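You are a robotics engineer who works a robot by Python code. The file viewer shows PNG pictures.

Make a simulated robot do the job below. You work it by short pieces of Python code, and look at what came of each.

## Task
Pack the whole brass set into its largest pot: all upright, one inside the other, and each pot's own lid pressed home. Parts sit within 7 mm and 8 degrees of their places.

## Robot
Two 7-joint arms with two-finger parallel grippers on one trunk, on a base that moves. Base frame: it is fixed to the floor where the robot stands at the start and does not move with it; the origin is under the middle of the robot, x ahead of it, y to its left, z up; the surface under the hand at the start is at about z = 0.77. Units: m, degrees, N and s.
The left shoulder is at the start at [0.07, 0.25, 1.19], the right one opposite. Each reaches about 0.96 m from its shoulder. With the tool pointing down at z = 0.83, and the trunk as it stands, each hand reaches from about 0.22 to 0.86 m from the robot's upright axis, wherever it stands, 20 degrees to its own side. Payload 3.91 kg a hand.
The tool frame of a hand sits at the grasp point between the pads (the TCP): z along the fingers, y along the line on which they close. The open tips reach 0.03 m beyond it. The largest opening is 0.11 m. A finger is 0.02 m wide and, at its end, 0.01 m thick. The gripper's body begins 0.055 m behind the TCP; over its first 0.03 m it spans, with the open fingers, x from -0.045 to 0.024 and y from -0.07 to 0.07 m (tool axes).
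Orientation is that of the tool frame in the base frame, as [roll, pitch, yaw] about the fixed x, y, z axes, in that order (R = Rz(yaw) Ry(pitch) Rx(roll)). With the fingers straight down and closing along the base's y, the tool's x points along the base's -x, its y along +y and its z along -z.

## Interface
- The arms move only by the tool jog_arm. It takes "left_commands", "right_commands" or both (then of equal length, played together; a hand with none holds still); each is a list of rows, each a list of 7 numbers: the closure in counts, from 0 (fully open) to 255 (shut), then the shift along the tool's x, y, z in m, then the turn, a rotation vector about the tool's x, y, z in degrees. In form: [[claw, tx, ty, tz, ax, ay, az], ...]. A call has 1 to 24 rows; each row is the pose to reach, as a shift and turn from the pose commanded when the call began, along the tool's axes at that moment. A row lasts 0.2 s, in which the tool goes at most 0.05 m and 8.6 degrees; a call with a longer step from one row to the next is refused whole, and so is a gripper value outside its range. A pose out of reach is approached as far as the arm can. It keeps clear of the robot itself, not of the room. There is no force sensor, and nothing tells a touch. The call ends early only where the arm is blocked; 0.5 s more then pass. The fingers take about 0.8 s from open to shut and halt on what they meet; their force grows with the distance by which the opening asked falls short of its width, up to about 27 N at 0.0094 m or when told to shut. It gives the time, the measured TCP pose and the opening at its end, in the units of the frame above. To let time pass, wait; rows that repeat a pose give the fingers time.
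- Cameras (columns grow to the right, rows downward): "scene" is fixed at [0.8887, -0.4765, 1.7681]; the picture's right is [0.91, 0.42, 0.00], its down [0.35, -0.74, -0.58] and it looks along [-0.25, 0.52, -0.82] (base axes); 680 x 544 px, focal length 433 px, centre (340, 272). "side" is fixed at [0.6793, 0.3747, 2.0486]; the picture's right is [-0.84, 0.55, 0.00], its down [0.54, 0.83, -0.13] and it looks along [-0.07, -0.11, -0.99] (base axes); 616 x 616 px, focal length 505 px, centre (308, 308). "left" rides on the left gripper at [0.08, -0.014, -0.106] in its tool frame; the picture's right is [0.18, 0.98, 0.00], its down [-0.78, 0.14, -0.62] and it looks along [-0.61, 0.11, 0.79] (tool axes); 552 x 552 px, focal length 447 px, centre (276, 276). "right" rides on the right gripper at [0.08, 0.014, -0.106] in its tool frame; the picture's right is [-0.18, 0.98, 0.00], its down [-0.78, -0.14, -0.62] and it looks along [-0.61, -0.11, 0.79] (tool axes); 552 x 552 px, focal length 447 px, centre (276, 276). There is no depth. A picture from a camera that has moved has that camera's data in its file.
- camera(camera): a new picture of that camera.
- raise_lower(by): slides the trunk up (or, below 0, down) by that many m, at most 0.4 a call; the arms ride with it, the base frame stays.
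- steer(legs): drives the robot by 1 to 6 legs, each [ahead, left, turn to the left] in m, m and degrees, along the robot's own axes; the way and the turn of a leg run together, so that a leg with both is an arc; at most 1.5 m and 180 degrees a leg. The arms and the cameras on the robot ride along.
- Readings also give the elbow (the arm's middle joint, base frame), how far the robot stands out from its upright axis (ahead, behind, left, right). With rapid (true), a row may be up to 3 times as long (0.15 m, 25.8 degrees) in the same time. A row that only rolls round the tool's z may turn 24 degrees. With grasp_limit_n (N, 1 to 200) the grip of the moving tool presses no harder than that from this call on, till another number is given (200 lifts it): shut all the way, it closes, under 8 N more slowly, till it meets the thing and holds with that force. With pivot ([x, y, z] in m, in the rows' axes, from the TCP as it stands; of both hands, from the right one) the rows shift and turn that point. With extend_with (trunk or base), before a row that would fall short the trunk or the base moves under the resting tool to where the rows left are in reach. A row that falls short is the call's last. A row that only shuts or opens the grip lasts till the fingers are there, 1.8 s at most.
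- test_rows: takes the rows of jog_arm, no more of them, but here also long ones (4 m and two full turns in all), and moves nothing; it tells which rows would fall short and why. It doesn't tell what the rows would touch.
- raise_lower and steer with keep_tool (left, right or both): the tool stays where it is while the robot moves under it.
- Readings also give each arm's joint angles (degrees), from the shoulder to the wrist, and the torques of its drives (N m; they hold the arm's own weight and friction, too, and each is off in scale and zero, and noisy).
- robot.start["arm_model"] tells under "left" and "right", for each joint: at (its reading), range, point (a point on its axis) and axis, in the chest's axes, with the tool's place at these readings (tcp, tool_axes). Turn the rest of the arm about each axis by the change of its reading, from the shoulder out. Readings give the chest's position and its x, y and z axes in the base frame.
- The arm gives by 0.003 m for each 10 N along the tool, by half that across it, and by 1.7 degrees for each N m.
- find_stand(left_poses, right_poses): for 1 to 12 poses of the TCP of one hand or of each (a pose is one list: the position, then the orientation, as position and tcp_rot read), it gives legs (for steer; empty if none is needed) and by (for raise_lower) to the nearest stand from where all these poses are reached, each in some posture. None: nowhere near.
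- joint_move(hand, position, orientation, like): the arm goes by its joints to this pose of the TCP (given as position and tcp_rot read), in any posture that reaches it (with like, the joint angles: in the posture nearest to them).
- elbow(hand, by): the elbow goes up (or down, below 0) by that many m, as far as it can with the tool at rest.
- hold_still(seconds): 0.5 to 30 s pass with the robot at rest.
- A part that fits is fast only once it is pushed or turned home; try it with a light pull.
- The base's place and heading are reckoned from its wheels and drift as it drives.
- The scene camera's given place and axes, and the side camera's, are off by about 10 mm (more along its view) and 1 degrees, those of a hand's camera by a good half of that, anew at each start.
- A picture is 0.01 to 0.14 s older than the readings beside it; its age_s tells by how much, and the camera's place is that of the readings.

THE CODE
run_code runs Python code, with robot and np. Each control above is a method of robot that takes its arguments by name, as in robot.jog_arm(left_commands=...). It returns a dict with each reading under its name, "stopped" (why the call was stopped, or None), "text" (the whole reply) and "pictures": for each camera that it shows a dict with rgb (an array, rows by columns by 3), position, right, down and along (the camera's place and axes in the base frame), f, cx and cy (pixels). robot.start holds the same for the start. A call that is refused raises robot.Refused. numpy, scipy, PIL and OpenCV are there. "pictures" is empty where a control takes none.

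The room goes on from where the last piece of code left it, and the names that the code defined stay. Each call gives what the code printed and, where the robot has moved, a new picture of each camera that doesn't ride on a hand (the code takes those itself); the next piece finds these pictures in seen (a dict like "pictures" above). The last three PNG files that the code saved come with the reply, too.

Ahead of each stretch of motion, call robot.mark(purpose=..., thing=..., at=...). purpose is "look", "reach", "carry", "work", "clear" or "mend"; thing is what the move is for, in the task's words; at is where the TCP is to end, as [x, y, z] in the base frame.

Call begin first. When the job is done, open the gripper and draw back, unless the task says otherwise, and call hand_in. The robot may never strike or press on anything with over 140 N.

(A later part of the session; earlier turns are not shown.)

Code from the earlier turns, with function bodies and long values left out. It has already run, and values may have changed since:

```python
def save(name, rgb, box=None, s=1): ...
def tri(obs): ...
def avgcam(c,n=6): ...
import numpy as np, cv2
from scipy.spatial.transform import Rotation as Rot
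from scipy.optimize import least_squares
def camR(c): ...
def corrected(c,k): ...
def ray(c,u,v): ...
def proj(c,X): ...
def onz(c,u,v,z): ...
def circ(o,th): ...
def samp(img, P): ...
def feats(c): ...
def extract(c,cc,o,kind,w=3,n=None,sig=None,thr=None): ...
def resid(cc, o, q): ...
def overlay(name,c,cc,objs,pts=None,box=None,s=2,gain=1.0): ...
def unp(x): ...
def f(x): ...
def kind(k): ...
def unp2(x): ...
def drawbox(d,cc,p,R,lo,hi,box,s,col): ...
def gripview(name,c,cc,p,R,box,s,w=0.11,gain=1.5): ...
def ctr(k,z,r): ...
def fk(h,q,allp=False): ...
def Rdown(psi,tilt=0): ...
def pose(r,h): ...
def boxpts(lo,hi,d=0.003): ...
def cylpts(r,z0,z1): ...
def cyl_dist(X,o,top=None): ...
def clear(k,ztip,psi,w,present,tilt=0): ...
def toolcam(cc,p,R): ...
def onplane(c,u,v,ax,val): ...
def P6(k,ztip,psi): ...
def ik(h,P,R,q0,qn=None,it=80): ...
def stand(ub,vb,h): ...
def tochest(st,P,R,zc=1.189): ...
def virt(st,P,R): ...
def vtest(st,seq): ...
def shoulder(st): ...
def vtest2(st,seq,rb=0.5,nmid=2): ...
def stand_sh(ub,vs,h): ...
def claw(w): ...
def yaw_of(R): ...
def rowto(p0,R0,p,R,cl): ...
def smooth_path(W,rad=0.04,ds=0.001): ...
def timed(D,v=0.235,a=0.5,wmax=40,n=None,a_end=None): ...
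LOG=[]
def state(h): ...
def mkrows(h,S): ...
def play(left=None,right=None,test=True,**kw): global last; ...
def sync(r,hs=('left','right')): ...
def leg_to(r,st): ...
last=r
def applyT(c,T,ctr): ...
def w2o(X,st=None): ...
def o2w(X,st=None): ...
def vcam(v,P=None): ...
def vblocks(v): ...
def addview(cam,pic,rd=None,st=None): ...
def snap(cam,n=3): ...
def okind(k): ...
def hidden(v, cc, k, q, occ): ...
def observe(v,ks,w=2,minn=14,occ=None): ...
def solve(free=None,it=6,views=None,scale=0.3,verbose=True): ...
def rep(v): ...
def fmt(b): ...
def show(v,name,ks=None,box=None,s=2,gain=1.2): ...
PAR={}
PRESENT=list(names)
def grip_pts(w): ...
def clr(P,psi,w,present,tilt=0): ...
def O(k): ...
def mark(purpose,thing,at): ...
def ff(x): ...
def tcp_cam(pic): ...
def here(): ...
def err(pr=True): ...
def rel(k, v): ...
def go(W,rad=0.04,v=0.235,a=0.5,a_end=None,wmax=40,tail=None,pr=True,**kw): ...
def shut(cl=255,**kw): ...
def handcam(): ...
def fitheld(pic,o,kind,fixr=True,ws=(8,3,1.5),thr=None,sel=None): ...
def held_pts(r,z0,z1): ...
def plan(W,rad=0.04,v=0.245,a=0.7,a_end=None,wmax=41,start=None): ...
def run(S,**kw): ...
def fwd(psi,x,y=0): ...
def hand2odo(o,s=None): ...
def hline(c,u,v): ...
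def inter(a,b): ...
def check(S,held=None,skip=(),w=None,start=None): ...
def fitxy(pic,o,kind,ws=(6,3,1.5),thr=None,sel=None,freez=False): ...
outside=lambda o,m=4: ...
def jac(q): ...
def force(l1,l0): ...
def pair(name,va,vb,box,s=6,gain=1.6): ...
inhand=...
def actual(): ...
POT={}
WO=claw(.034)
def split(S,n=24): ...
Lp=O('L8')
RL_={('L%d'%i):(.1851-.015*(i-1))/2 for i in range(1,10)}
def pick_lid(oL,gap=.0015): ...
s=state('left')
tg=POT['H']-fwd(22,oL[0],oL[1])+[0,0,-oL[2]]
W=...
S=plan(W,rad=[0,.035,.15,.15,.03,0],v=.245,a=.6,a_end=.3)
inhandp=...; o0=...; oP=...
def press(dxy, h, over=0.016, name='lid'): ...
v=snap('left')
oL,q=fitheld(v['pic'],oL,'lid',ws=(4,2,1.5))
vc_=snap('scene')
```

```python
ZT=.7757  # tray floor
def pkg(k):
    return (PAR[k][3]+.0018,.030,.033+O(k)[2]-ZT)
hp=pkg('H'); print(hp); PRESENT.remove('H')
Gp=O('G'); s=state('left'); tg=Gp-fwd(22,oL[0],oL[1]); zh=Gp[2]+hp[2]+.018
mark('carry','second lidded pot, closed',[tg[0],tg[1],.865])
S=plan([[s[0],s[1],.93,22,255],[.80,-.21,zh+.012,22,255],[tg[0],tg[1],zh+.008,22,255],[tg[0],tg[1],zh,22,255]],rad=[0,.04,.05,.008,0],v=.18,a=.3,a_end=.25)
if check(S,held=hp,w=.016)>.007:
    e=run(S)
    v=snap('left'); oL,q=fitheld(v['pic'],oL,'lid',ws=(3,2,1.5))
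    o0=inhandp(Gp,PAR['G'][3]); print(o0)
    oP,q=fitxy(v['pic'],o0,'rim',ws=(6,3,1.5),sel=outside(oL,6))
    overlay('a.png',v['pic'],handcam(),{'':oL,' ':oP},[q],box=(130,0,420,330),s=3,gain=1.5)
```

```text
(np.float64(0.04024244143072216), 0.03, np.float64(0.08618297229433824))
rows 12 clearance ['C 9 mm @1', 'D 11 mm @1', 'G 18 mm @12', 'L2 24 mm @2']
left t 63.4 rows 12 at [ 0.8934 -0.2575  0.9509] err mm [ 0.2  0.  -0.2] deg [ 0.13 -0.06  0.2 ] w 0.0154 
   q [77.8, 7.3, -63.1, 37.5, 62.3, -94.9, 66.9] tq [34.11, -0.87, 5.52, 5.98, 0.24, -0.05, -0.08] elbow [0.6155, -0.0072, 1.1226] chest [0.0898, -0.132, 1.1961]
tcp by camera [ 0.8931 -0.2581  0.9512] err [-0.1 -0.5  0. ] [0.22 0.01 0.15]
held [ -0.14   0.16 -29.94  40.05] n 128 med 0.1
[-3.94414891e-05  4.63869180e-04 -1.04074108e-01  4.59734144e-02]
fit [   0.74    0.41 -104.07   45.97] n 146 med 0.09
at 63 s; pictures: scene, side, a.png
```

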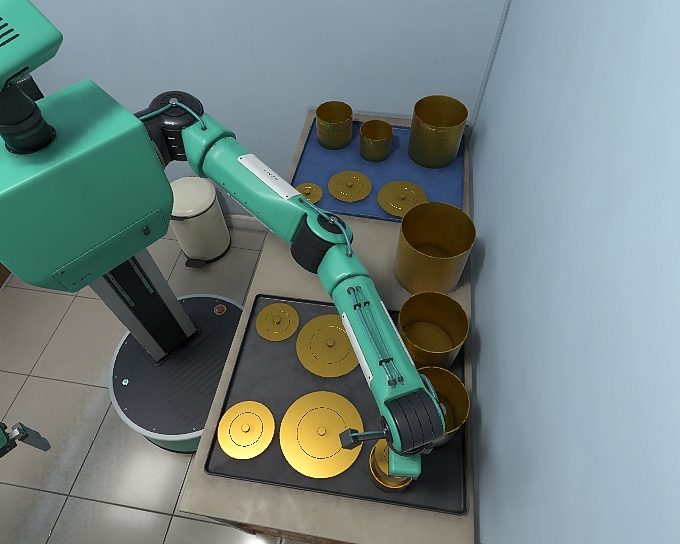

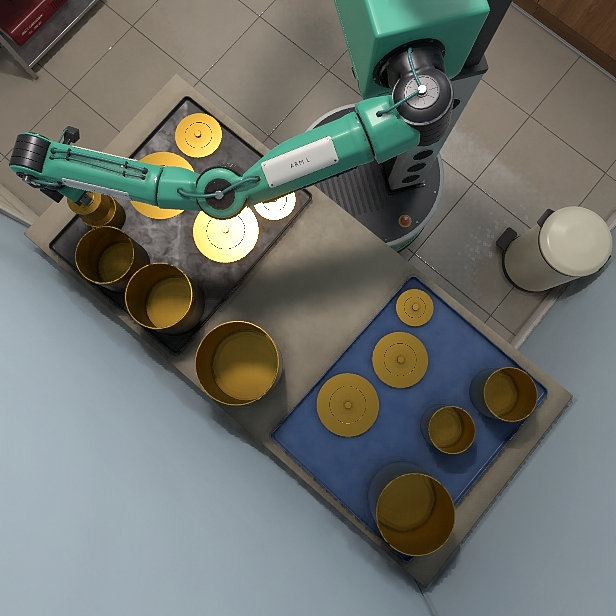

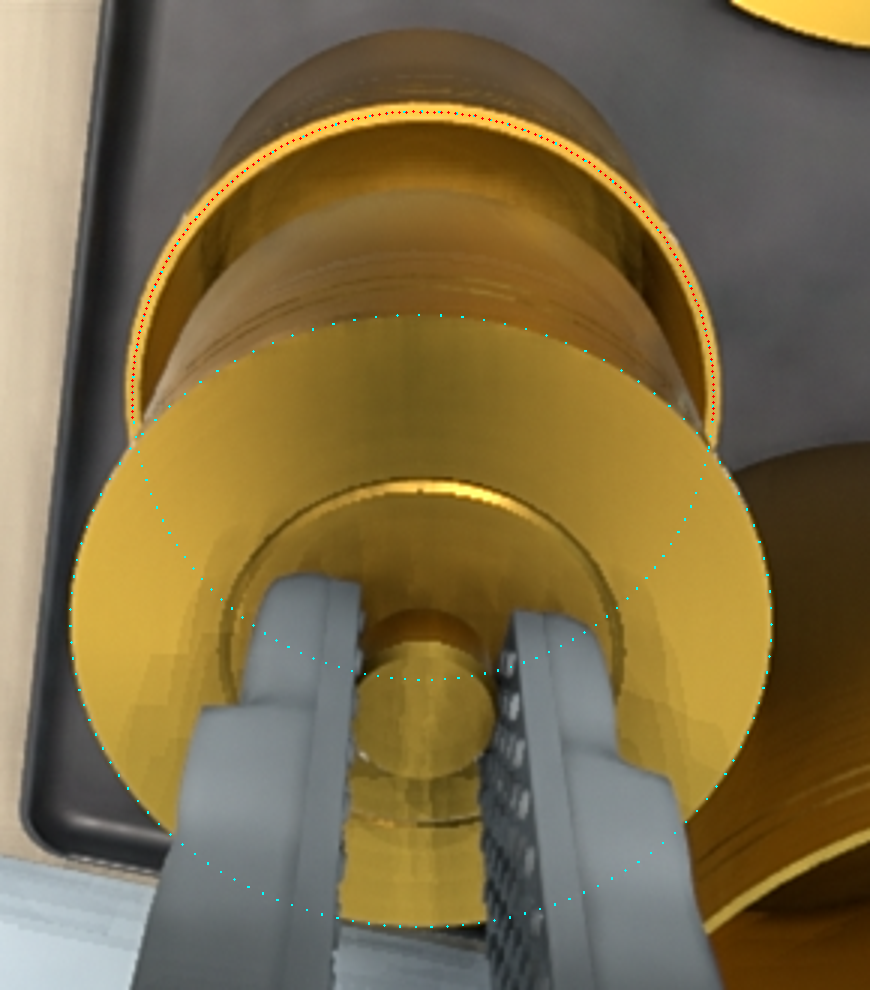

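```python
def insert(k,oP,oL,v=.10):
    s=state('left'); psi=s[3]
    Ph=actual()+fwd(psi,oP[0],oP[1]); 
    rel_=s[:3]+fwd(psi,*(oP[:2]-oL[:2])); ab=Ph-fwd(psi,oL[0],oL[1])
    tg=np.r_[(rel_[:2]+ab[:2])/2,O(k)[2]+.019-.0012]
    S=plan([[tg[0],tg[1],s[2]-.014,psi,255],[*tg,psi,255]],rad=.01,v=v,a=.3,a_end=.12)
    check(S,w=.016,skip=(k,)); run(S)
    vv=snap('left'); oL,q=fitheld(vv['pic'],oL,'lid',ws=(3,2,1.5))
    oP,q=fitxy(vv['pic'],np.r_[oL[:2],-.019,PAR[k][3]],'rim',ws=(8,3,1.5),freez=True)
    POT[k]=np.r_[(actual()+fwd(psi,oP[0],oP[1]))[:2],actual()[2]+oP[2]]; print(k,POT[k],O(k))
    overlay('b.png',vv['pic'],handcam(),{'':oL,' ':oP},[q],s=1.5,gain=1.3)
    return vv,oL,oP
v,oL,oP=insert('G',oP,oL)
assert abs(oP[2]-oL[2]-.011)<.0025 and np.hypot(*(oP[:2]-oL[:2]))<.004
mark('clear','second lidded pot, closed',state('left')[:3]+[0,0,.06]); shut(WO)
Lp=O('L7'); s=state('left')
W=[[s[0],s[1],.925,22,WO],[.74,-.13,.93,22,WO],[.60,.20,.91,22,WO],[Lp[0],Lp[1],.88,22,WO],[Lp[0],Lp[1],.845,22,WO]]
S=plan(W,rad=[0,.025,.1,.15,.03,0],v=.245,a=.7,a_end=.4)
ok=check(S,skip='G')
chain=[S[i] for i in range(2,len(S),3)]+[S[-1]]+[np.array(w) for w in [[*Lp[:2],.812,22,WO],[*Lp[:2],.88,22,WO]]+W[2::-1]+[[s[0],s[1],.865,22,WO],[s[0],s[1],.98,22,WO],[.62,.2,.99,22,WO],[*O('F')[:2],.99,22,WO],[*O('F')[:2],.885,22,WO]]]
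t=robot.test_rows(left_commands=mkrows('left',chain))['text']; print(t)
```

```text
rows 7 clearance ['D 20 mm @7', 'L1 77 mm @7', 'back 125 mm @7', 'C 154 mm @7']
left t 65.1 rows 7 at [ 0.8943 -0.2577  0.8647] err mm [ 0.3 -0.6 -0.1] deg [ 0.08 -0.19  0.2 ] w 0.0154 
   q [73.3, 4.1, -65.1, 29.1, 61.4, -86.1, 63.0] tq [31.17, -0.85, 3.39, 5.58, 0.16, 0.0, -0.05] elbow [0.604, -0.0271, 1.0918] chest [0.0892, -0.132, 1.1983]
tcp by camera [ 0.895  -0.2592  0.8659] err [ 1.  -2.2  1.2] [0.17 0.02 0.15]
held [ -0.12   0.17 -29.99  40.05] n 131 med 0.1
fit [ -0.83   1.28 -19.01  45.97] n 240 med 0.23
G [ 0.89339637 -0.2576031   0.84629285] [ 0.89304065 -0.25736678  0.84695397]
left t 65.6 rows 1 at [ 0.8934 -0.2576  0.8654] err mm [-0.6 -0.5  0.6] deg [ 0.08 -0.19  0.2 ] w 0.0339 
   q [73.4, 4.0, -65.1, 28.9, 61.4, -86.0, 62.9] tq [28.68, -0.76, 3.24, 4.92, 0.17, -0.1, -0.01] elbow [0.6019, -0.0292, 1.0903] chest [0.0889, -0.132, 1.1983]
rows 22 clearance ['D 25 mm @1', 'L7 26 mm @22', 'L4 62 mm @22', 'A 76 mm @13']
every row is in reach
at 66 s; pictures: scene, side, b.png
```

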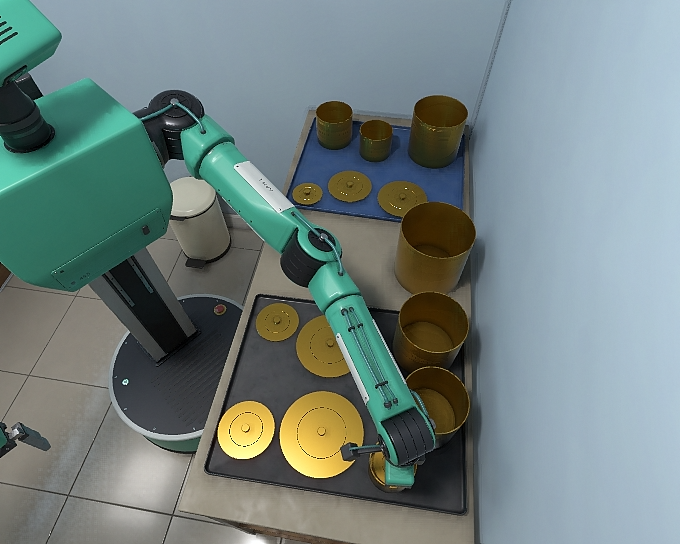

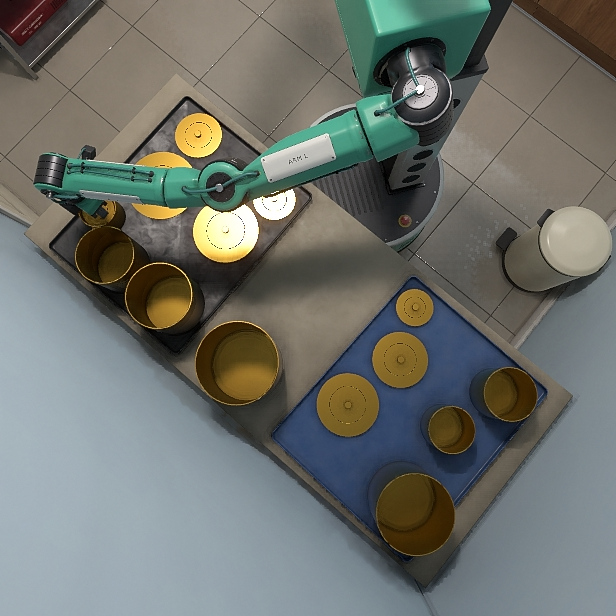

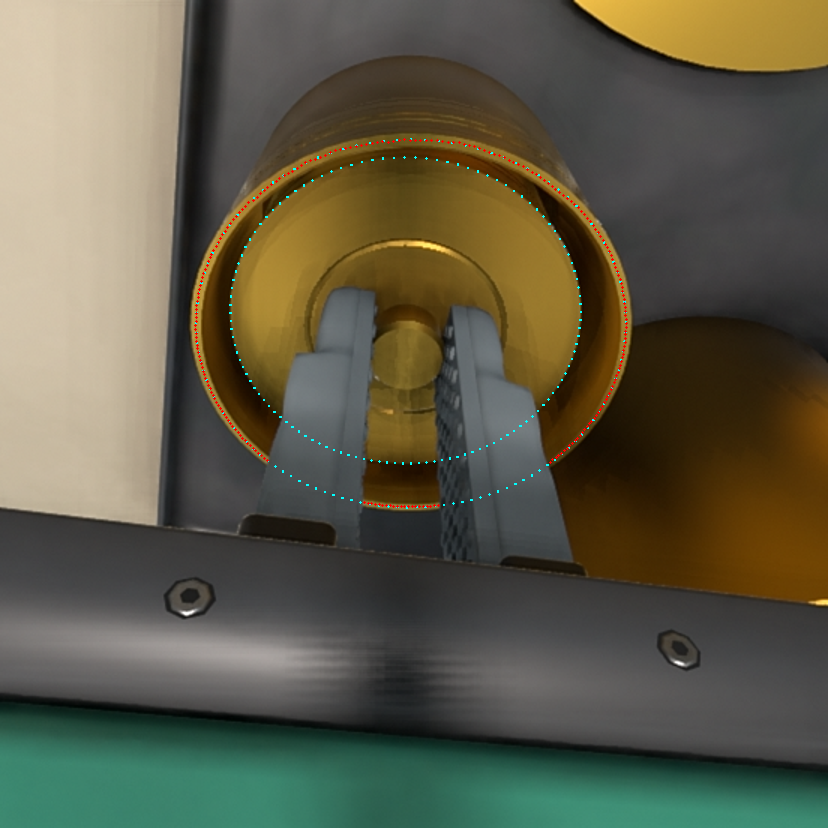

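```python
assert ok>.015
mark('reach','lid of the third lidded pot',Lp+[0,0,.031]); e=run(S)
v=snap('left'); o0=inhandp(Lp,RL_['L7']); print(o0)
oL,q=fitheld(v['pic'],o0,'lid',ws=(10,3,1.5))
assert len(q)>80 and np.linalg.norm(oL[:3]-o0[:3])<.004
v,oL,q=pick_lid(oL); PRESENT.remove('L7')
assert .012<last['left_width']<.019
s=state('left'); tg=POT['G']-fwd(22,oL[0],oL[1])+[0,0,-oL[2]]
mark('carry','lid of the third lidded pot',tg+[0,0,.003])
W=[[s[0],s[1],.875,22,255],[.58,.20,.91,22,255],[.74,-.18,.93,22,255],[tg[0],tg[1],.93,22,255],[tg[0],tg[1],tg[2]+.025,22,255]]
S=plan(W,rad=[0,.03,.15,.1,.025,0],v=.245,a=.6,a_end=.3)
if check(S,held=(.048,.031,.04),w=.016,skip=('L4',))>.012:
    e=run(S)
    v=snap('left'); oL,q=fitheld(v['pic'],oL,'lid',ws=(3,2,1.5))
    o0=inhandp(POT['G'],PAR['G'][3]); print(o0)
    oP,q=fitxy(v['pic'],o0,'rim',ws=(6,3,1.5),sel=outside(oL,6))
    overlay('a.png',v['pic'],handcam(),{'':oL,' ':oP},[q],box=(120,20,430,330),s=4,gain=1.3)
```

```text
left t 71.1 rows 22 at [0.3502 0.3781 0.8442] err mm [-0.8 -1.4 -0.8] deg [ 0.13 -0.05  0.3 ] w 0.0338 
   q [35.7, 126.0, -105.1, 131.3, 67.4, -25.0, 55.9] tq [-5.14, 14.87, 2.51, 2.2, 0.08, -0.11, -0.04] elbow [0.2131, 0.4444, 1.3727] chest [0.0867, -0.1288, 1.1962]
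tcp by camera [0.3517 0.3777 0.8422] err [ 0.7 -1.8 -2.8] [ 0.15 -0.06  0.17]
[ 0.00060404  0.00145186 -0.06252772  0.04755   ]
held [  0.1    0.74 -61.78  47.55] n 167 med 0.1
left t 72.7 rows 5 at [0.3511 0.379  0.8139] err mm [ 0.3 -1.2 -0.8] deg [0.06 0.13 0.2 ] w 0.0164 
   q [38.9, 121.8, -109.4, 128.9, 61.1, -25.2, 61.4] tq [-4.66, 14.75, 2.75, 2.49, 0.14, -0.07, -0.02] elbow [0.2223, 0.4571, 1.3443] chest [0.0868, -0.1288, 1.1962]
tcp by camera [0.3524 0.3786 0.8147] err [ 1.6 -1.6 -0. ] [0.2  0.12 0.18]
held [ -0.48   0.09 -32.9   47.55] n 162 med 0.19
rows 22 clearance ['G 17 mm @22', 'D 17 mm @20', 'C 73 mm @14', 'L1 87 mm @22']
left t 78.2 rows 22 at [ 0.8939 -0.2583  0.9035] err mm [ 0.  -0.8 -0.7] deg [0.09 0.04 0.2 ] w 0.0164 
   q [75.1, 5.9, -64.1, 33.8, 61.5, -90.3, 65.2] tq [32.4, -1.06, 4.77, 5.35, 0.25, -0.06, -0.11] elbow [0.6063, -0.0164, 1.1039] chest [0.0894, -0.132, 1.1974]
tcp by camera [ 0.8956 -0.2581  0.903 ] err [ 1.8 -0.6 -1.2] [ 0.2  -0.06  0.13]
held [ -0.39   0.09 -32.98  47.55] n 161 med 0.11
[-0.00104771  0.00107959 -0.05696945  0.04597341]
fit [  0.6    2.01 -56.97  45.97] n 48 med 0.13
at 78 s; pictures: scene, side, a.png
```

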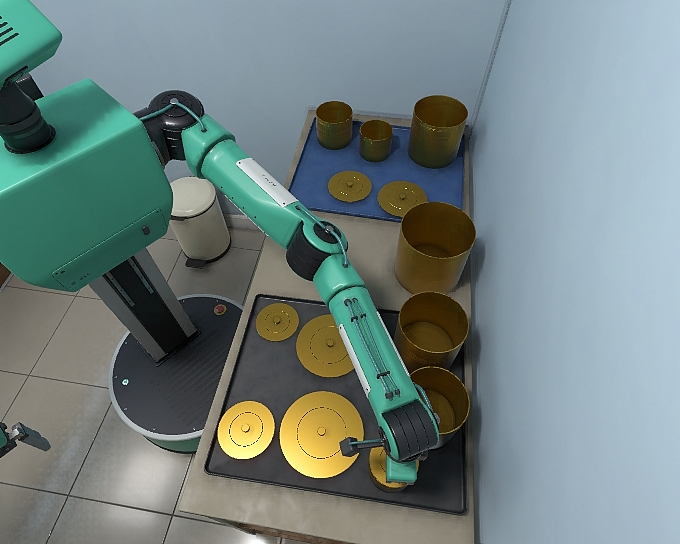

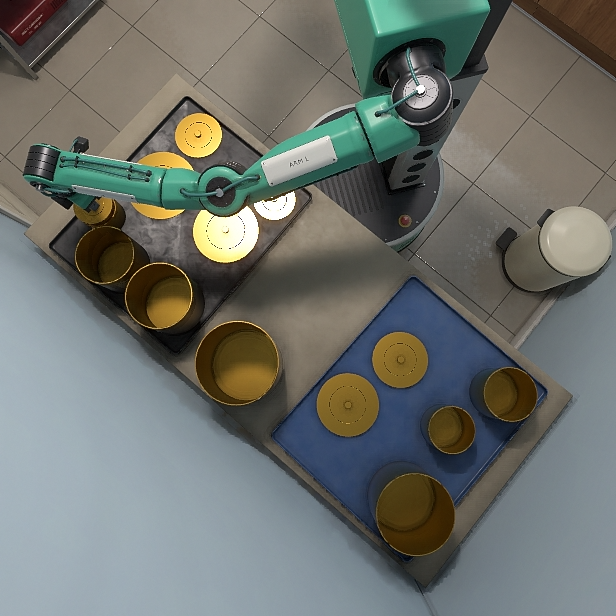

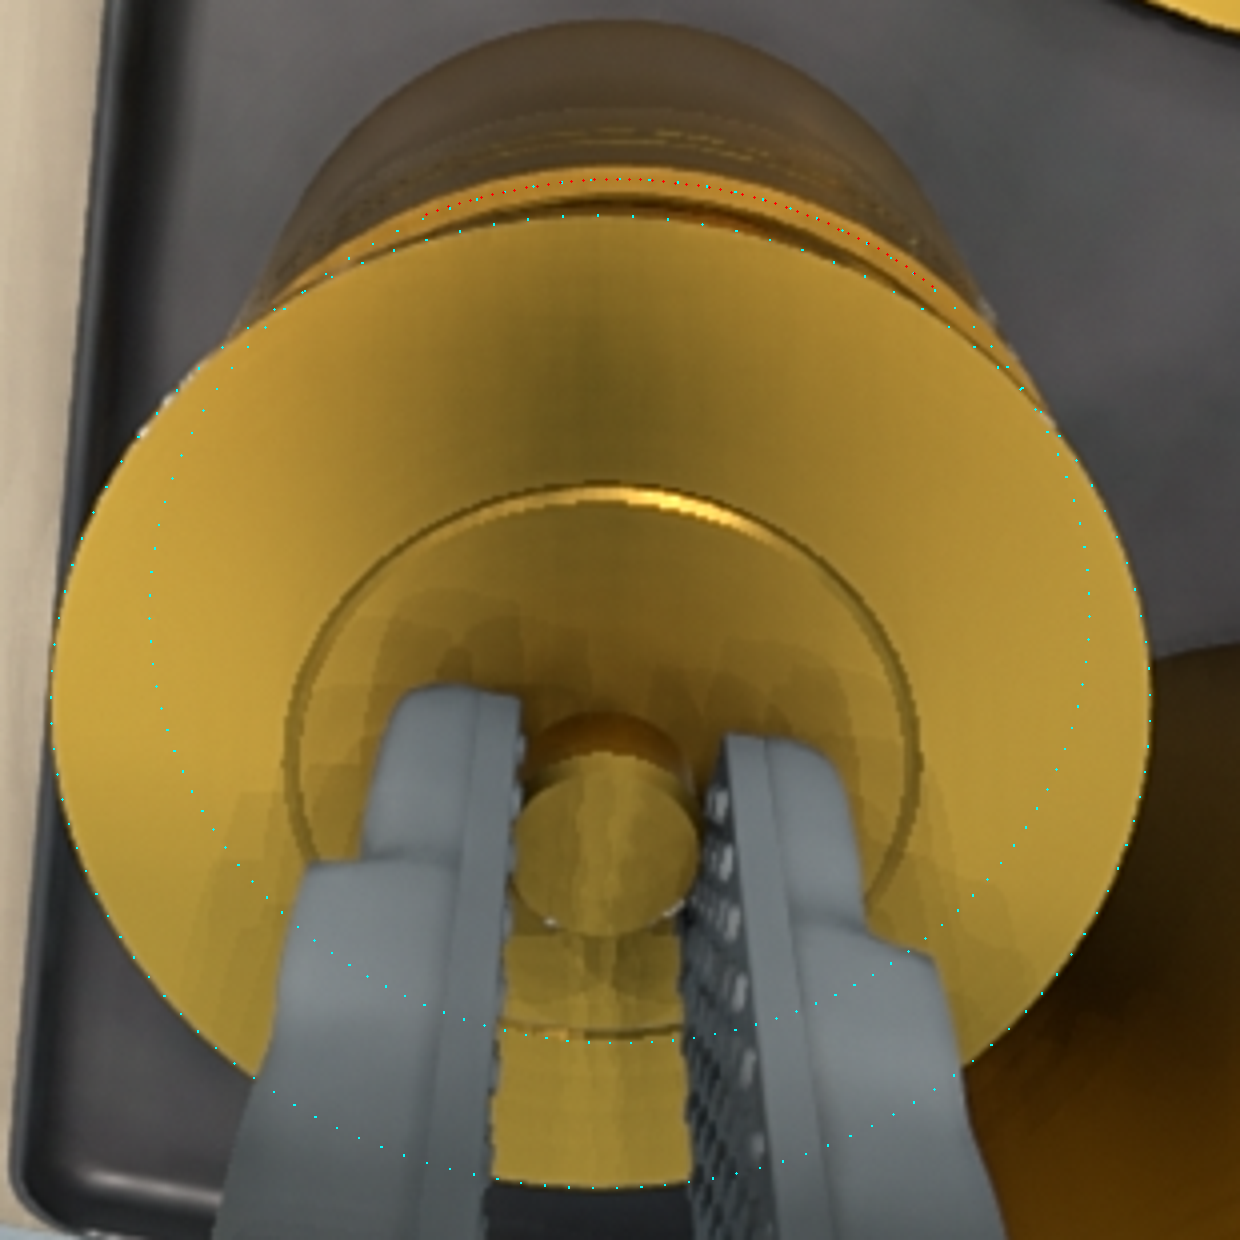

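```python
press(fwd(22,.0007,.0018),-oP[2]-.033,name='lid of the third lidded pot')
v=snap('left'); oL,q=fitheld(v['pic'],oL,'lid',ws=(6,2,1.5))
print('lid top over rim',actual()[2]+oL[2]-POT['G'][2])
overlay('a.png',v['pic'],handcam(),{},box=(120,20,430,330),s=4,gain=1.3)
vc_=snap('scene'); save('b.png',np.clip(vc_['pic']['rgb']*1.6,0,255),(360,435,425,500),14)
```

```text
left t 80.1 rows 9 at [ 0.8939 -0.2573  0.8808] err mm [ 0.1 -1.7 16.6] deg [ 0.02 -0.32  0.1 ] w 0.0164 
   q [73.8, 4.4, -63.8, 29.9, 60.5, -87.4, 63.1] tq [9.62, -1.17, -0.04, 0.69, 0.19, 0.55, -0.09] elbow [0.603, -0.0223, 1.0935] chest [0.0847, -0.1301, 1.1982]
tcp by camera [ 0.8948 -0.2575  0.8795] err [ 0.9 -1.9 15.3] [-0.11 -0.39  0.11]
force -30.508070368916734
held [ -0.39   0.22 -30.21  47.55] n 161 med 0.2
lid top over rim 0.0036406701038123046
at 80 s; pictures: scene, side, a.png, b.png
```

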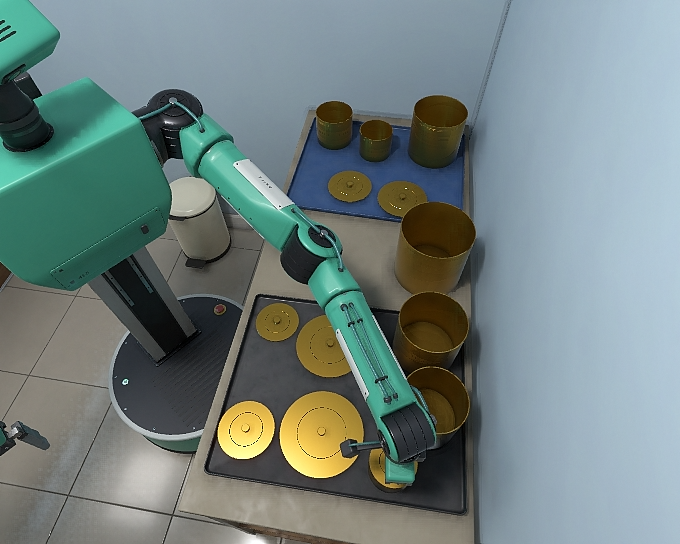

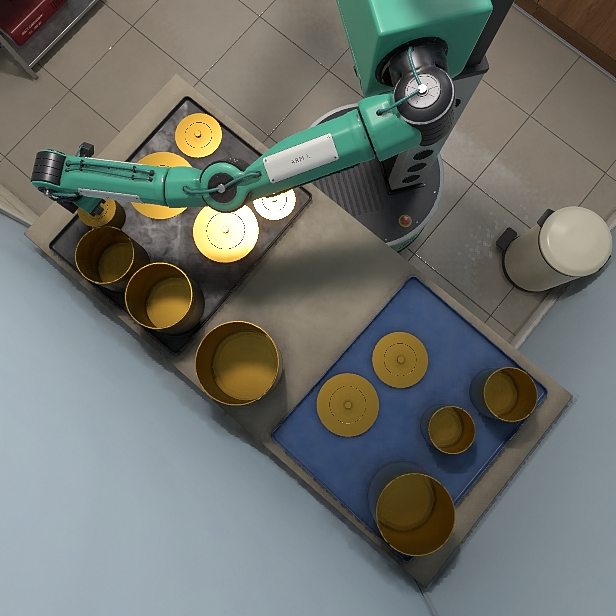

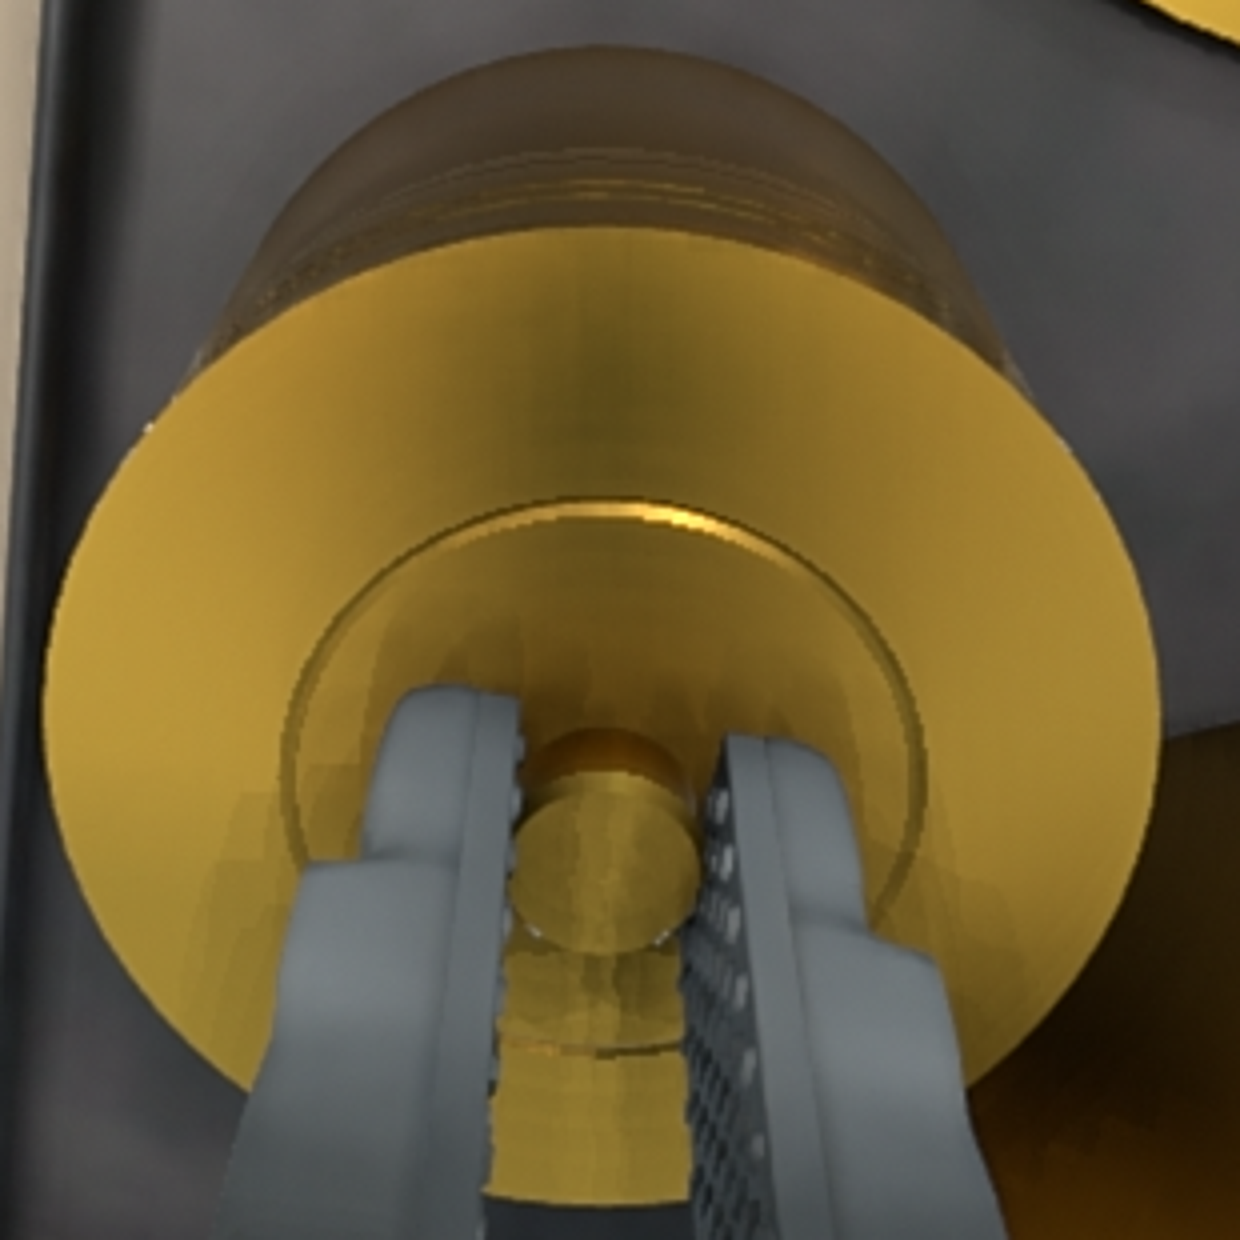

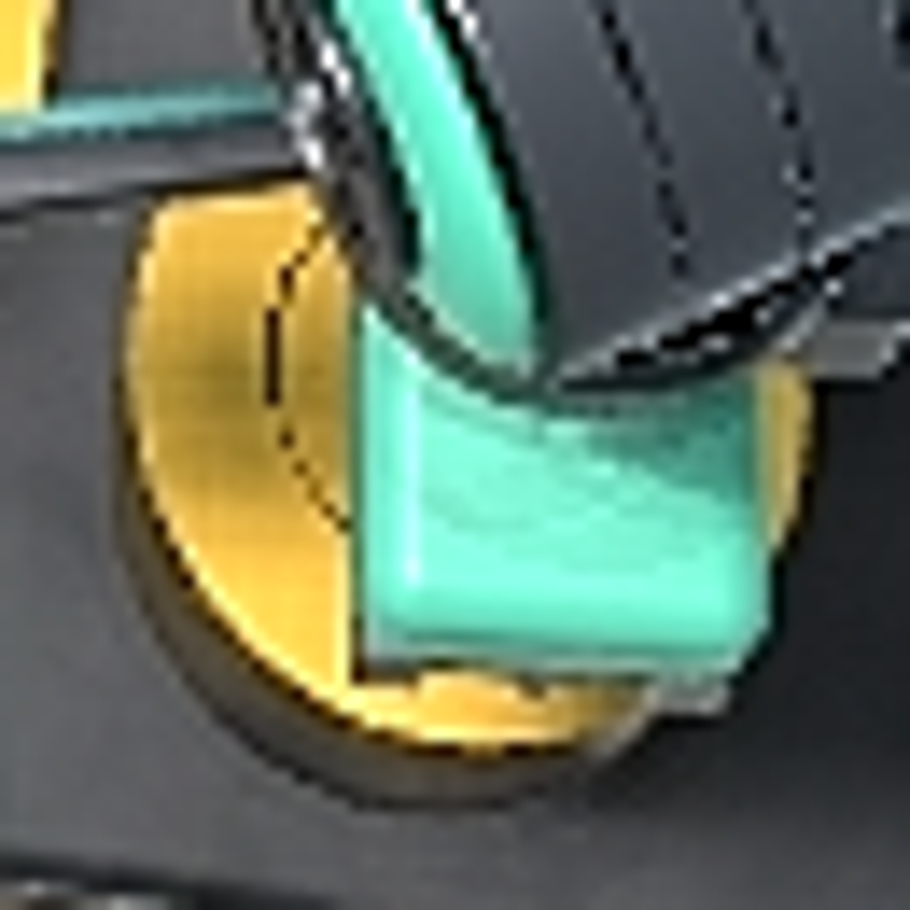

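```python
hp=pkg('G'); PRESENT.remove('G'); Fp=O('F'); s=state('left')
mark('carry','third lidded pot, closed',[Fp[0],Fp[1],Fp[2]+.019])
S=plan([[s[0],s[1],.935,22,255],[.85,-.262,.975,22,255]],rad=[0,.03,0],v=.16,a=.25,a_end=.4)
check(S,held=hp,w=.016); e=run(S)
v=snap('left'); oL,q=fitheld(v['pic'],oL,'lid',ws=(3,2,1.5))
overlay('a.png',v['pic'],handcam(),{},box=(120,0,430,330),s=3,gain=1.3)
# gravity model from the readings without load
def gfeat(q):
    p,r,pts,ax=fk('left',q,True); z=np.array([0,0,1.])
    P=[pts[3],pts[5]]; F=[]
    for i,c in zip((3,6),P): F.append([ (np.cross(ax[j],c-pts[j])@z if j<=i else 0) for j in range(4)])
    F.append([np.cross(ax[j],p-pts[j])@z for j in range(4)])
    return np.array(F).T
LL=[l for l in LOG if l['h']=='left']
for l in LL: print(l['t'],round(l['w'],3),round((l['p']-l['cmd'][:3])[2]*1000,1),l['tq'][:4],gfeat(l['q'])[:,2].round(2))
```

```text
rows 7 clearance ['D 20 mm @1', 'L1 23 mm @2', 'back 125 mm @1', 'C 153 mm @1']
left t 81.9 rows 7 at [ 0.8494 -0.262   0.9737] err mm [-0.6  0.  -1.3] deg [ 0.22 -0.02  0.3 ] w 0.0164 
   q [76.0, 12.4, -63.0, 53.8, 64.3, -100.2, 76.7] tq [33.89, -0.73, 7.76, 5.76, 0.22, 0.02, -0.12] elbow [0.6152, 0.0286, 1.1106] chest [0.0892, -0.1323, 1.1959]
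tcp by camera [ 0.8497 -0.2628  0.9733] err [-0.3 -0.8 -1.7] [ 0.14 -0.1   0.13]
held [ -0.37   0.15 -30.21  47.55] n 134 med 0.1
6.7 0.042 1.9 [29.87  0.5   8.17  3.26] [ 0.66 -0.01  0.35  0.07]
8.6 0.042 1.5 [28.97  0.26  7.3   3.89] [ 0.66 -0.02  0.32  0.09]
9.7 0.032 1.6 [29.55  0.8   7.47  3.71] [ 0.66 -0.02  0.32  0.1 ]
11.5 0.032 1.1 [2.832e+01 1.000e-02 8.640e+00 2.770e+00] [ 0.63 -0.01  0.37  0.07]
17.2 0.032 2.7 [-3.38  6.37  5.36 -2.39] [ 0.03  0.17  0.23 -0.13]
19.0 0.032 1.6 [-0.57  6.85  1.7  -5.94] [ 0.03  0.16  0.07 -0.31]
20.3 0.058 3.3 [-0.44  5.87  1.66 -6.41] [ 0.03  0.16  0.08 -0.3 ]
21.9 0.046 2.8 [-0.75  8.94  1.05 -7.14] [ 0.03  0.21  0.05 -0.32]
24.8 0.046 3.0 [ 0.03 18.08  7.09 -2.36] [ 0.17  0.4   0.3  -0.14]
26.1 0.046 0.4 [ 0.42 16.86  5.87 -2.22] [ 0.17  0.41  0.27 -0.15]
26.7 0.052 0.4 [ 0.72 17.51  5.34 -1.74] [ 0.17  0.41  0.27 -0.15]
28.8 0.035 0.4 [ 9.28 17.96  6.45 -0.97] [ 0.34  0.4   0.28 -0.07]
30.7 0.035 -0.8 [ 9.49 17.98  5.18 -0.44] [ 0.32  0.41  0.22 -0.07]
31.8 0.035 0.1 [11.08 17.98  4.69 -1.31] [ 0.32  0.41  0.2  -0.09]
32.4 0.015 0.5 [10.27 17.95  4.56 -0.94] [ 0.32  0.41  0.19 -0.09]
34.5 0.015 -1.3 [ 0.43 18.15  7.02 -2.61] [ 0.17  0.4   0.28 -0.14]
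35.7 0.015 1.4 [ 0.52 16.73  5.93 -2.77] [ 0.17  0.4   0.27 -0.15]
36.4 0.015 8.0 [-1.57 11.65  2.83 -0.58] [ 0.17  0.4   0.27 -0.15]
37.1 0.016 13.6 [-4.06  6.89 -0.24  1.15] [ 0.17  0.4   0.27 -0.15]
38.5 0.016 1.3 [ 0.64 18.73  7.21 -2.31] [ 0.17  0.4   0.3  -0.14]
43.4 0.016 -0.1 [25.38  3.67  9.04  4.96] [0.59 0.01 0.36 0.13]
45.2 0.016 2.0 [22.64  2.53  6.71  4.85] [0.59 0.01 0.35 0.15]
45.7 0.034 2.0 [21.98  3.58  7.19  4.16] [0.59 0.01 0.35 0.15]
50.9 0.034 0.5 [-10.02  12.77   4.57  -1.12] [-0.05  0.29  0.21 -0.09]
52.7 0.016 0.1 [-9.54 13.23  4.53 -0.68] [-0.05  0.28  0.19 -0.08]
57.9 0.016 0.1 [24.67  3.93  8.57  5.58] [0.59 0.01 0.35 0.15]
59.9 0.016 15.4 [ 5.78  1.53 -1.3   0.09] [0.59 0.01 0.35 0.16]
63.4 0.015 -0.2 [34.11 -0.87  5.52  5.98] [ 0.73 -0.02  0.2   0.17]
65.1 0.015 -0.1 [31.17 -0.85  3.39  5.58] [ 0.74 -0.03  0.16  0.17]
65.6 0.034 0.6 [28.68 -0.76  3.24  4.92] [ 0.74 -0.03  0.16  0.17]
71.1 0.034 -0.8 [-5.14 14.87  2.51  2.2 ] [0.02 0.26 0.12 0.04]
72.7 0.016 -0.8 [-4.66 14.75  2.75  2.49] [0.02 0.25 0.12 0.06]
78.2 0.016 -0.7 [32.4  -1.06  4.77  5.35] [ 0.73 -0.03  0.18  0.18]
80.1 0.016 16.6 [ 9.62 -1.17 -0.04  0.69] [ 0.74 -0.03  0.16  0.18]
81.9 0.016 -1.3 [33.89 -0.73  7.76  5.76] [ 0.69 -0.03  0.27  0.16]
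at 82 s; pictures: scene, side, a.png
```

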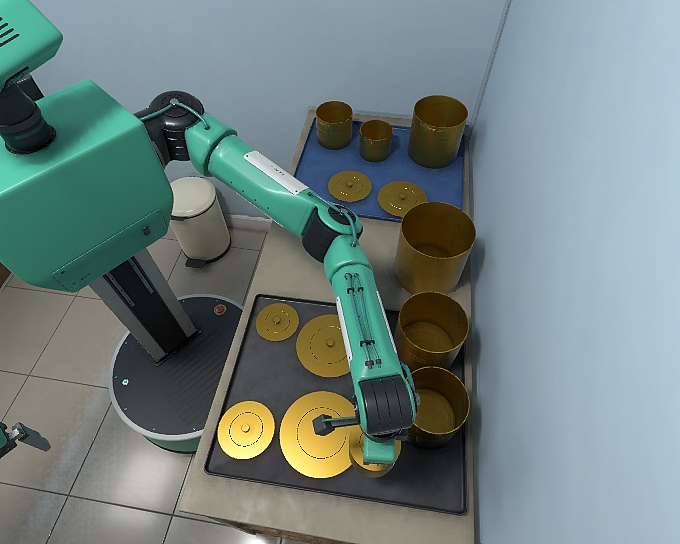

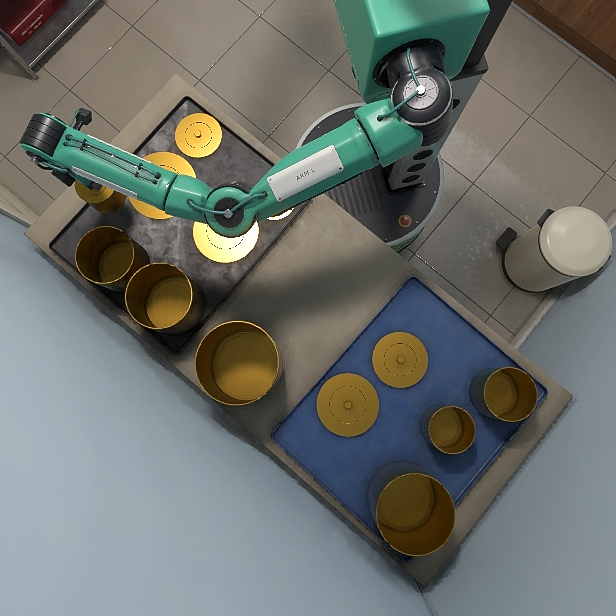

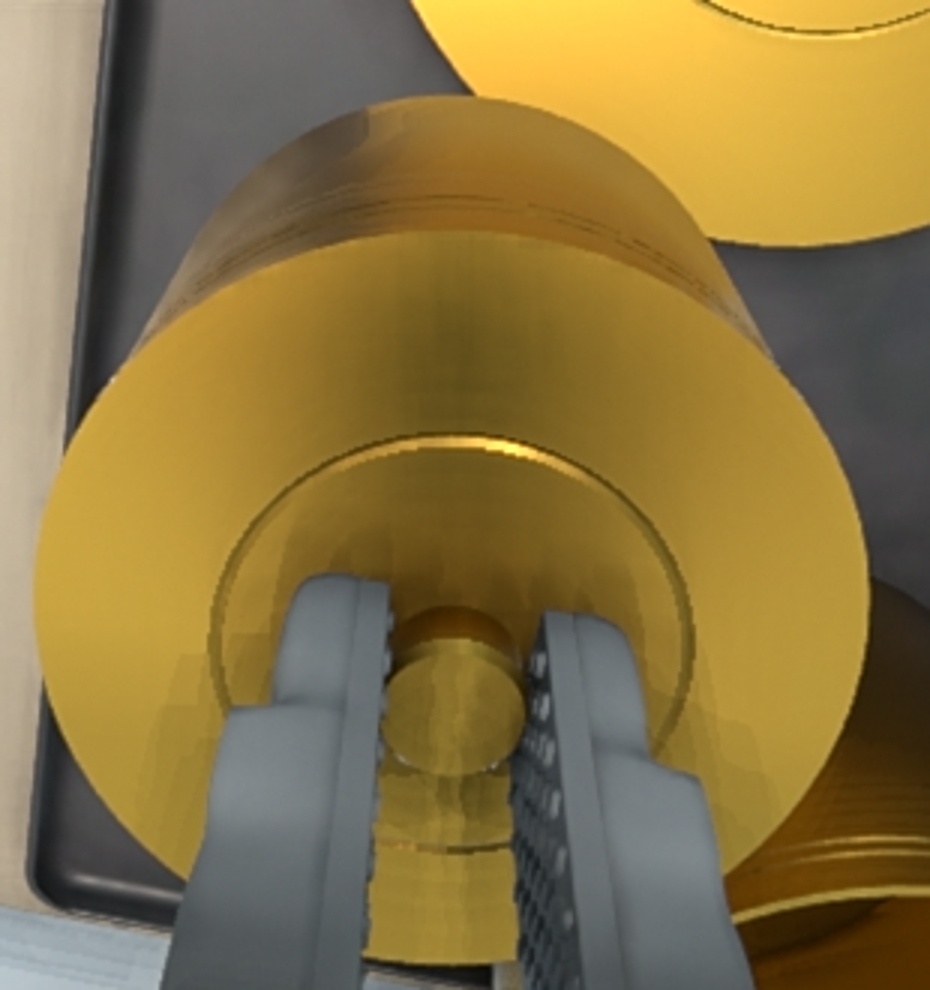

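```python
LIGHT=[6.7,8.6,9.7,11.5,17.2,19.0,20.3,21.9,24.8,26.1,26.7,28.8,30.7,31.8,32.4,34.5,50.9,52.7,57.9,71.1,72.7,78.2]
def gfit():
    D=[l for l in LOG if l['h']=='left' and l['t'] in LIGHT]; G=np.array([gfeat(l['q']) for l in D]); Tq=np.array([l['tq'][:4] for l in D])
    f=lambda x: np.r_[(((G@x[:3])*x[3:7]+x[7:11]-Tq)).ravel()/.6,(x[3:7]-1)/.05,(x[2]-10)/20]
    s=least_squares(f,np.r_[20,10,10,1,1,1,1,0,0,0,0]); print(s.x.round(2),'rms',np.sqrt(np.mean((s.fun[:-5]*.6)**2)).round(2)); return s.x
GX=gfit()
def load(l):
    G=gfeat(l['q']); d=(l['tq'][:4]-GX[7:11])/GX[3:7]-G@GX[:3]; jz=G[:,2]; return round(float(jz@d/(jz@jz)),1)
print([(l['t'],load(l)) for l in LOG if l['h']=='left'])
```

```text
[38.09 12.59 11.24  1.03  0.96  0.97  1.04 -0.93 -0.61 -0.52  1.21] rms 0.37
[(6.7, 0.4), (8.6, -0.3), (9.7, 0.4), (11.5, 0.2), (17.2, 0.2), (19.0, 0.2), (20.3, 0.1), (21.9, 1.7), (24.8, 0.6), (26.1, -2.9), (26.7, -2.5), (28.8, -0.5), (30.7, -0.3), (31.8, 0.9), (32.4, 0.0), (34.5, 1.2), (35.7, -2.1), (36.4, -15.0), (37.1, -27.5), (38.5, 1.9), (43.4, 0.9), (45.2, -3.6), (45.7, -4.2), (50.9, -0.5), (52.7, 1.6), (57.9, 0.2), (59.9, -30.4), (63.4, 2.4), (65.1, -1.4), (65.6, -4.6), (71.1, -0.7), (72.7, 0.1), (78.2, 0.2), (80.1, -29.4), (81.9, 4.0)]
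at 82 s; pictures: none, as the robot has not moved
```

```python
tg=Fp-fwd(22,oL[0],oL[1]); zh=Fp[2]+hp[2]+.018
S=plan([[.72,-.09,.995,22,255],[.59,.26,1.0,22,255],[tg[0],tg[1],zh+.002,22,255]],rad=[0,.1,.15,0],v=.247,a=.5,a_end=.35)
if check(S,held=hp,w=.016)>.012 and len(S)<=24:
    e=run(S)
    v=snap('left'); oL,q=fitheld(v['pic'],oL,'lid',ws=(3,2,1.5))
    o0=inhandp(Fp,PAR['F'][3]); print(o0)
    oP,q=fitxy(v['pic'],o0,'rim',ws=(6,3,1.5),sel=outside(oL,6))
    overlay('a.png',v['pic'],handcam(),{'':oL,' ':oP},[q],box=(120,0,430,330),s=3,gain=1.5)
    print('load',load(LOG[-1]))
```

```text
rows 24 clearance ['F 20 mm @24', 'D 26 mm @3', 'E 48 mm @24', 'A 50 mm @13']
left t 87.9 rows 24 at [0.4631 0.6613 0.9895] err mm [ 0.4 -0.9  0.3] deg [0.09 0.04 0.3 ] w 0.0164 
   q [63.8, 124.5, -90.0, 79.4, 109.2, -71.7, -7.3] tq [-7.62, 12.84, 9.5, -2.37, 0.13, 0.03, -0.04] elbow [0.1653, 0.4679, 1.2889] chest [0.0872, -0.1277, 1.1958]
tcp by camera [0.4638 0.6606 0.9882] err [ 1.1 -1.6 -1. ] [0.06 0.04 0.23]
held [ -0.32   0.19 -30.21  47.55] n 151 med 0.1
[-0.00060358  0.00161198 -0.12389029  0.05350537]
fit [   0.37    1.59 -123.89   53.51] n 133 med 0.09
load 5.3
at 88 s; pictures: scene, side, a.png
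```

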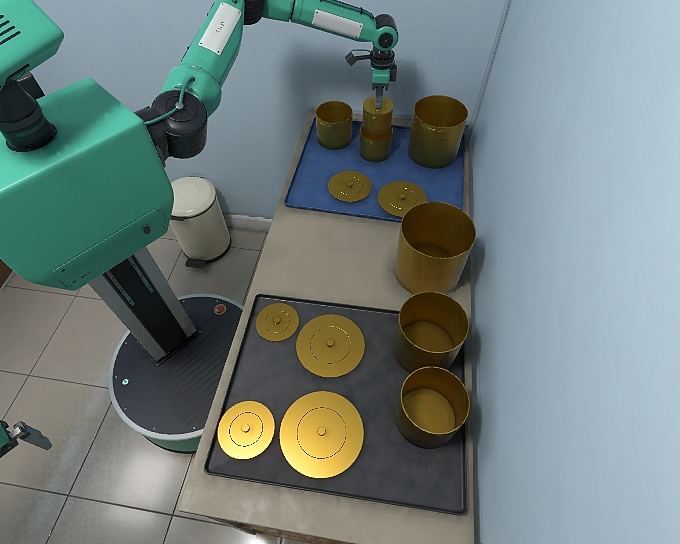

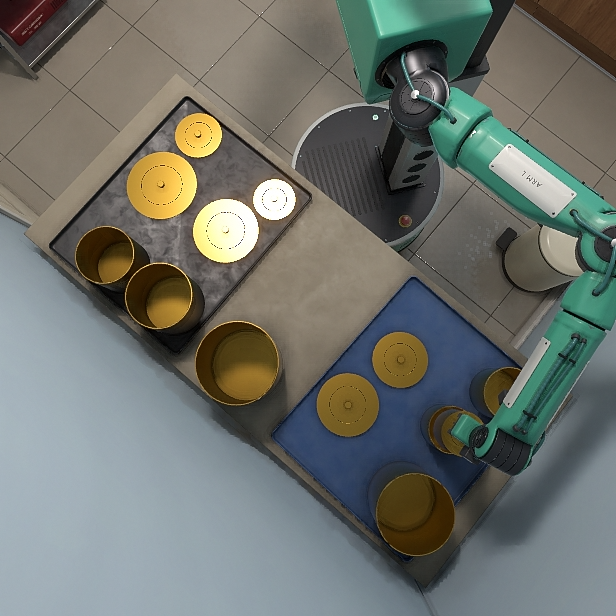

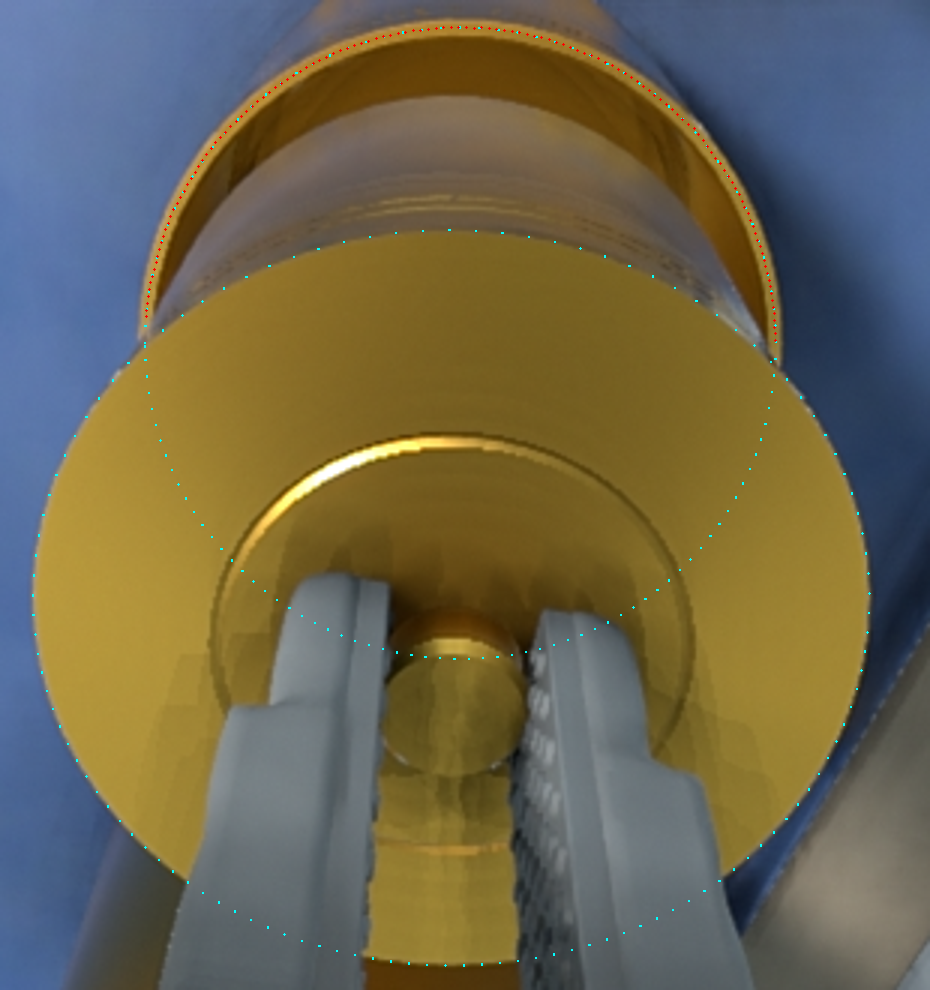

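```python
v,oL,oP=insert('F',oP,oL); print('load',load(LOG[-1]))
assert abs(oP[2]-oL[2]-.011)<.0025 and np.hypot(*(oP[:2]-oL[:2]))<.004
mark('clear','third lidded pot, closed',state('left')[:3]+[0,0,.06]); shut(WO)
Lp=O('L6'); s=state('left')
W=[[s[0],s[1],.935,22,WO],[.60,.26,.92,22,WO],[Lp[0],Lp[1],.88,22,WO],[Lp[0],Lp[1],.845,22,WO]]
S=plan(W,rad=[0,.025,.2,.03,0],v=.245,a=.7,a_end=.4)
ok=check(S,skip='F')
chain=[S[i] for i in range(2,len(S),3)]+[S[-1]]+[np.array(w) for w in [[*Lp[:2],.812,22,WO],[*Lp[:2],.88,22,WO]]+W[1::-1]+[[s[0],s[1],.88,22,WO],[s[0],s[1],1.025,22,WO],[*O('E')[:2],1.025,22,WO],[*O('E')[:2],.90,22,WO],[*O('E')[:2],.96,22,WO],[.6,.26,.92,22,WO],[*O('L5')[:2],.85,22,WO]]]
t=robot.test_rows(left_commands=mkrows('left',chain))['text']; print(t)
```

```text
rows 8 clearance ['B 66 mm @8', 'E 78 mm @8', 'L4 125 mm @8', 'leftw 147 mm @2']
left t 89.8 rows 8 at [0.4625 0.6624 0.8835] err mm [-0.7 -0.8  0.7] deg [ 0.13 -0.05  0.3 ] w 0.0164 
   q [69.8, 118.7, -105.9, 76.1, 109.5, -60.3, -8.2] tq [-6.56, 8.13, 7.62, -0.81, 0.31, 0.1, -0.01] elbow [0.1893, 0.4791, 1.2509] chest [0.0868, -0.1276, 1.1953]
tcp by camera [0.4619 0.6624 0.8833] err [-1.3 -0.7  0.6] [0.17 0.1  0.21]
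held [ -0.31   0.17 -30.26  47.55] n 119 med 0.1
fit [  0.66   0.35 -19.22  53.51] n 225 med 0.3
F [0.46267888 0.66298448 0.86419074] [0.46228144 0.6622368  0.86496056]
load -0.6
left t 90.4 rows 1 at [0.4629 0.662  0.8834] err mm [-0.3 -1.2  0.6] deg [0.09 0.04 0.3 ] w 0.0337 
   q [69.9, 118.5, -106.0, 75.9, 109.6, -60.4, -8.3] tq [-6.88, 7.73, 6.04, -0.97, 0.15, 0.17, 0.0] elbow [0.1889, 0.4819, 1.248] chest [0.0873, -0.1284, 1.1963]
rows 19 clearance ['L6 26 mm @19', 'L2 59 mm @19', 'B 67 mm @1', 'E 76 mm @1']
every row is in reach
at 90 s; pictures: scene, side, b.png
```

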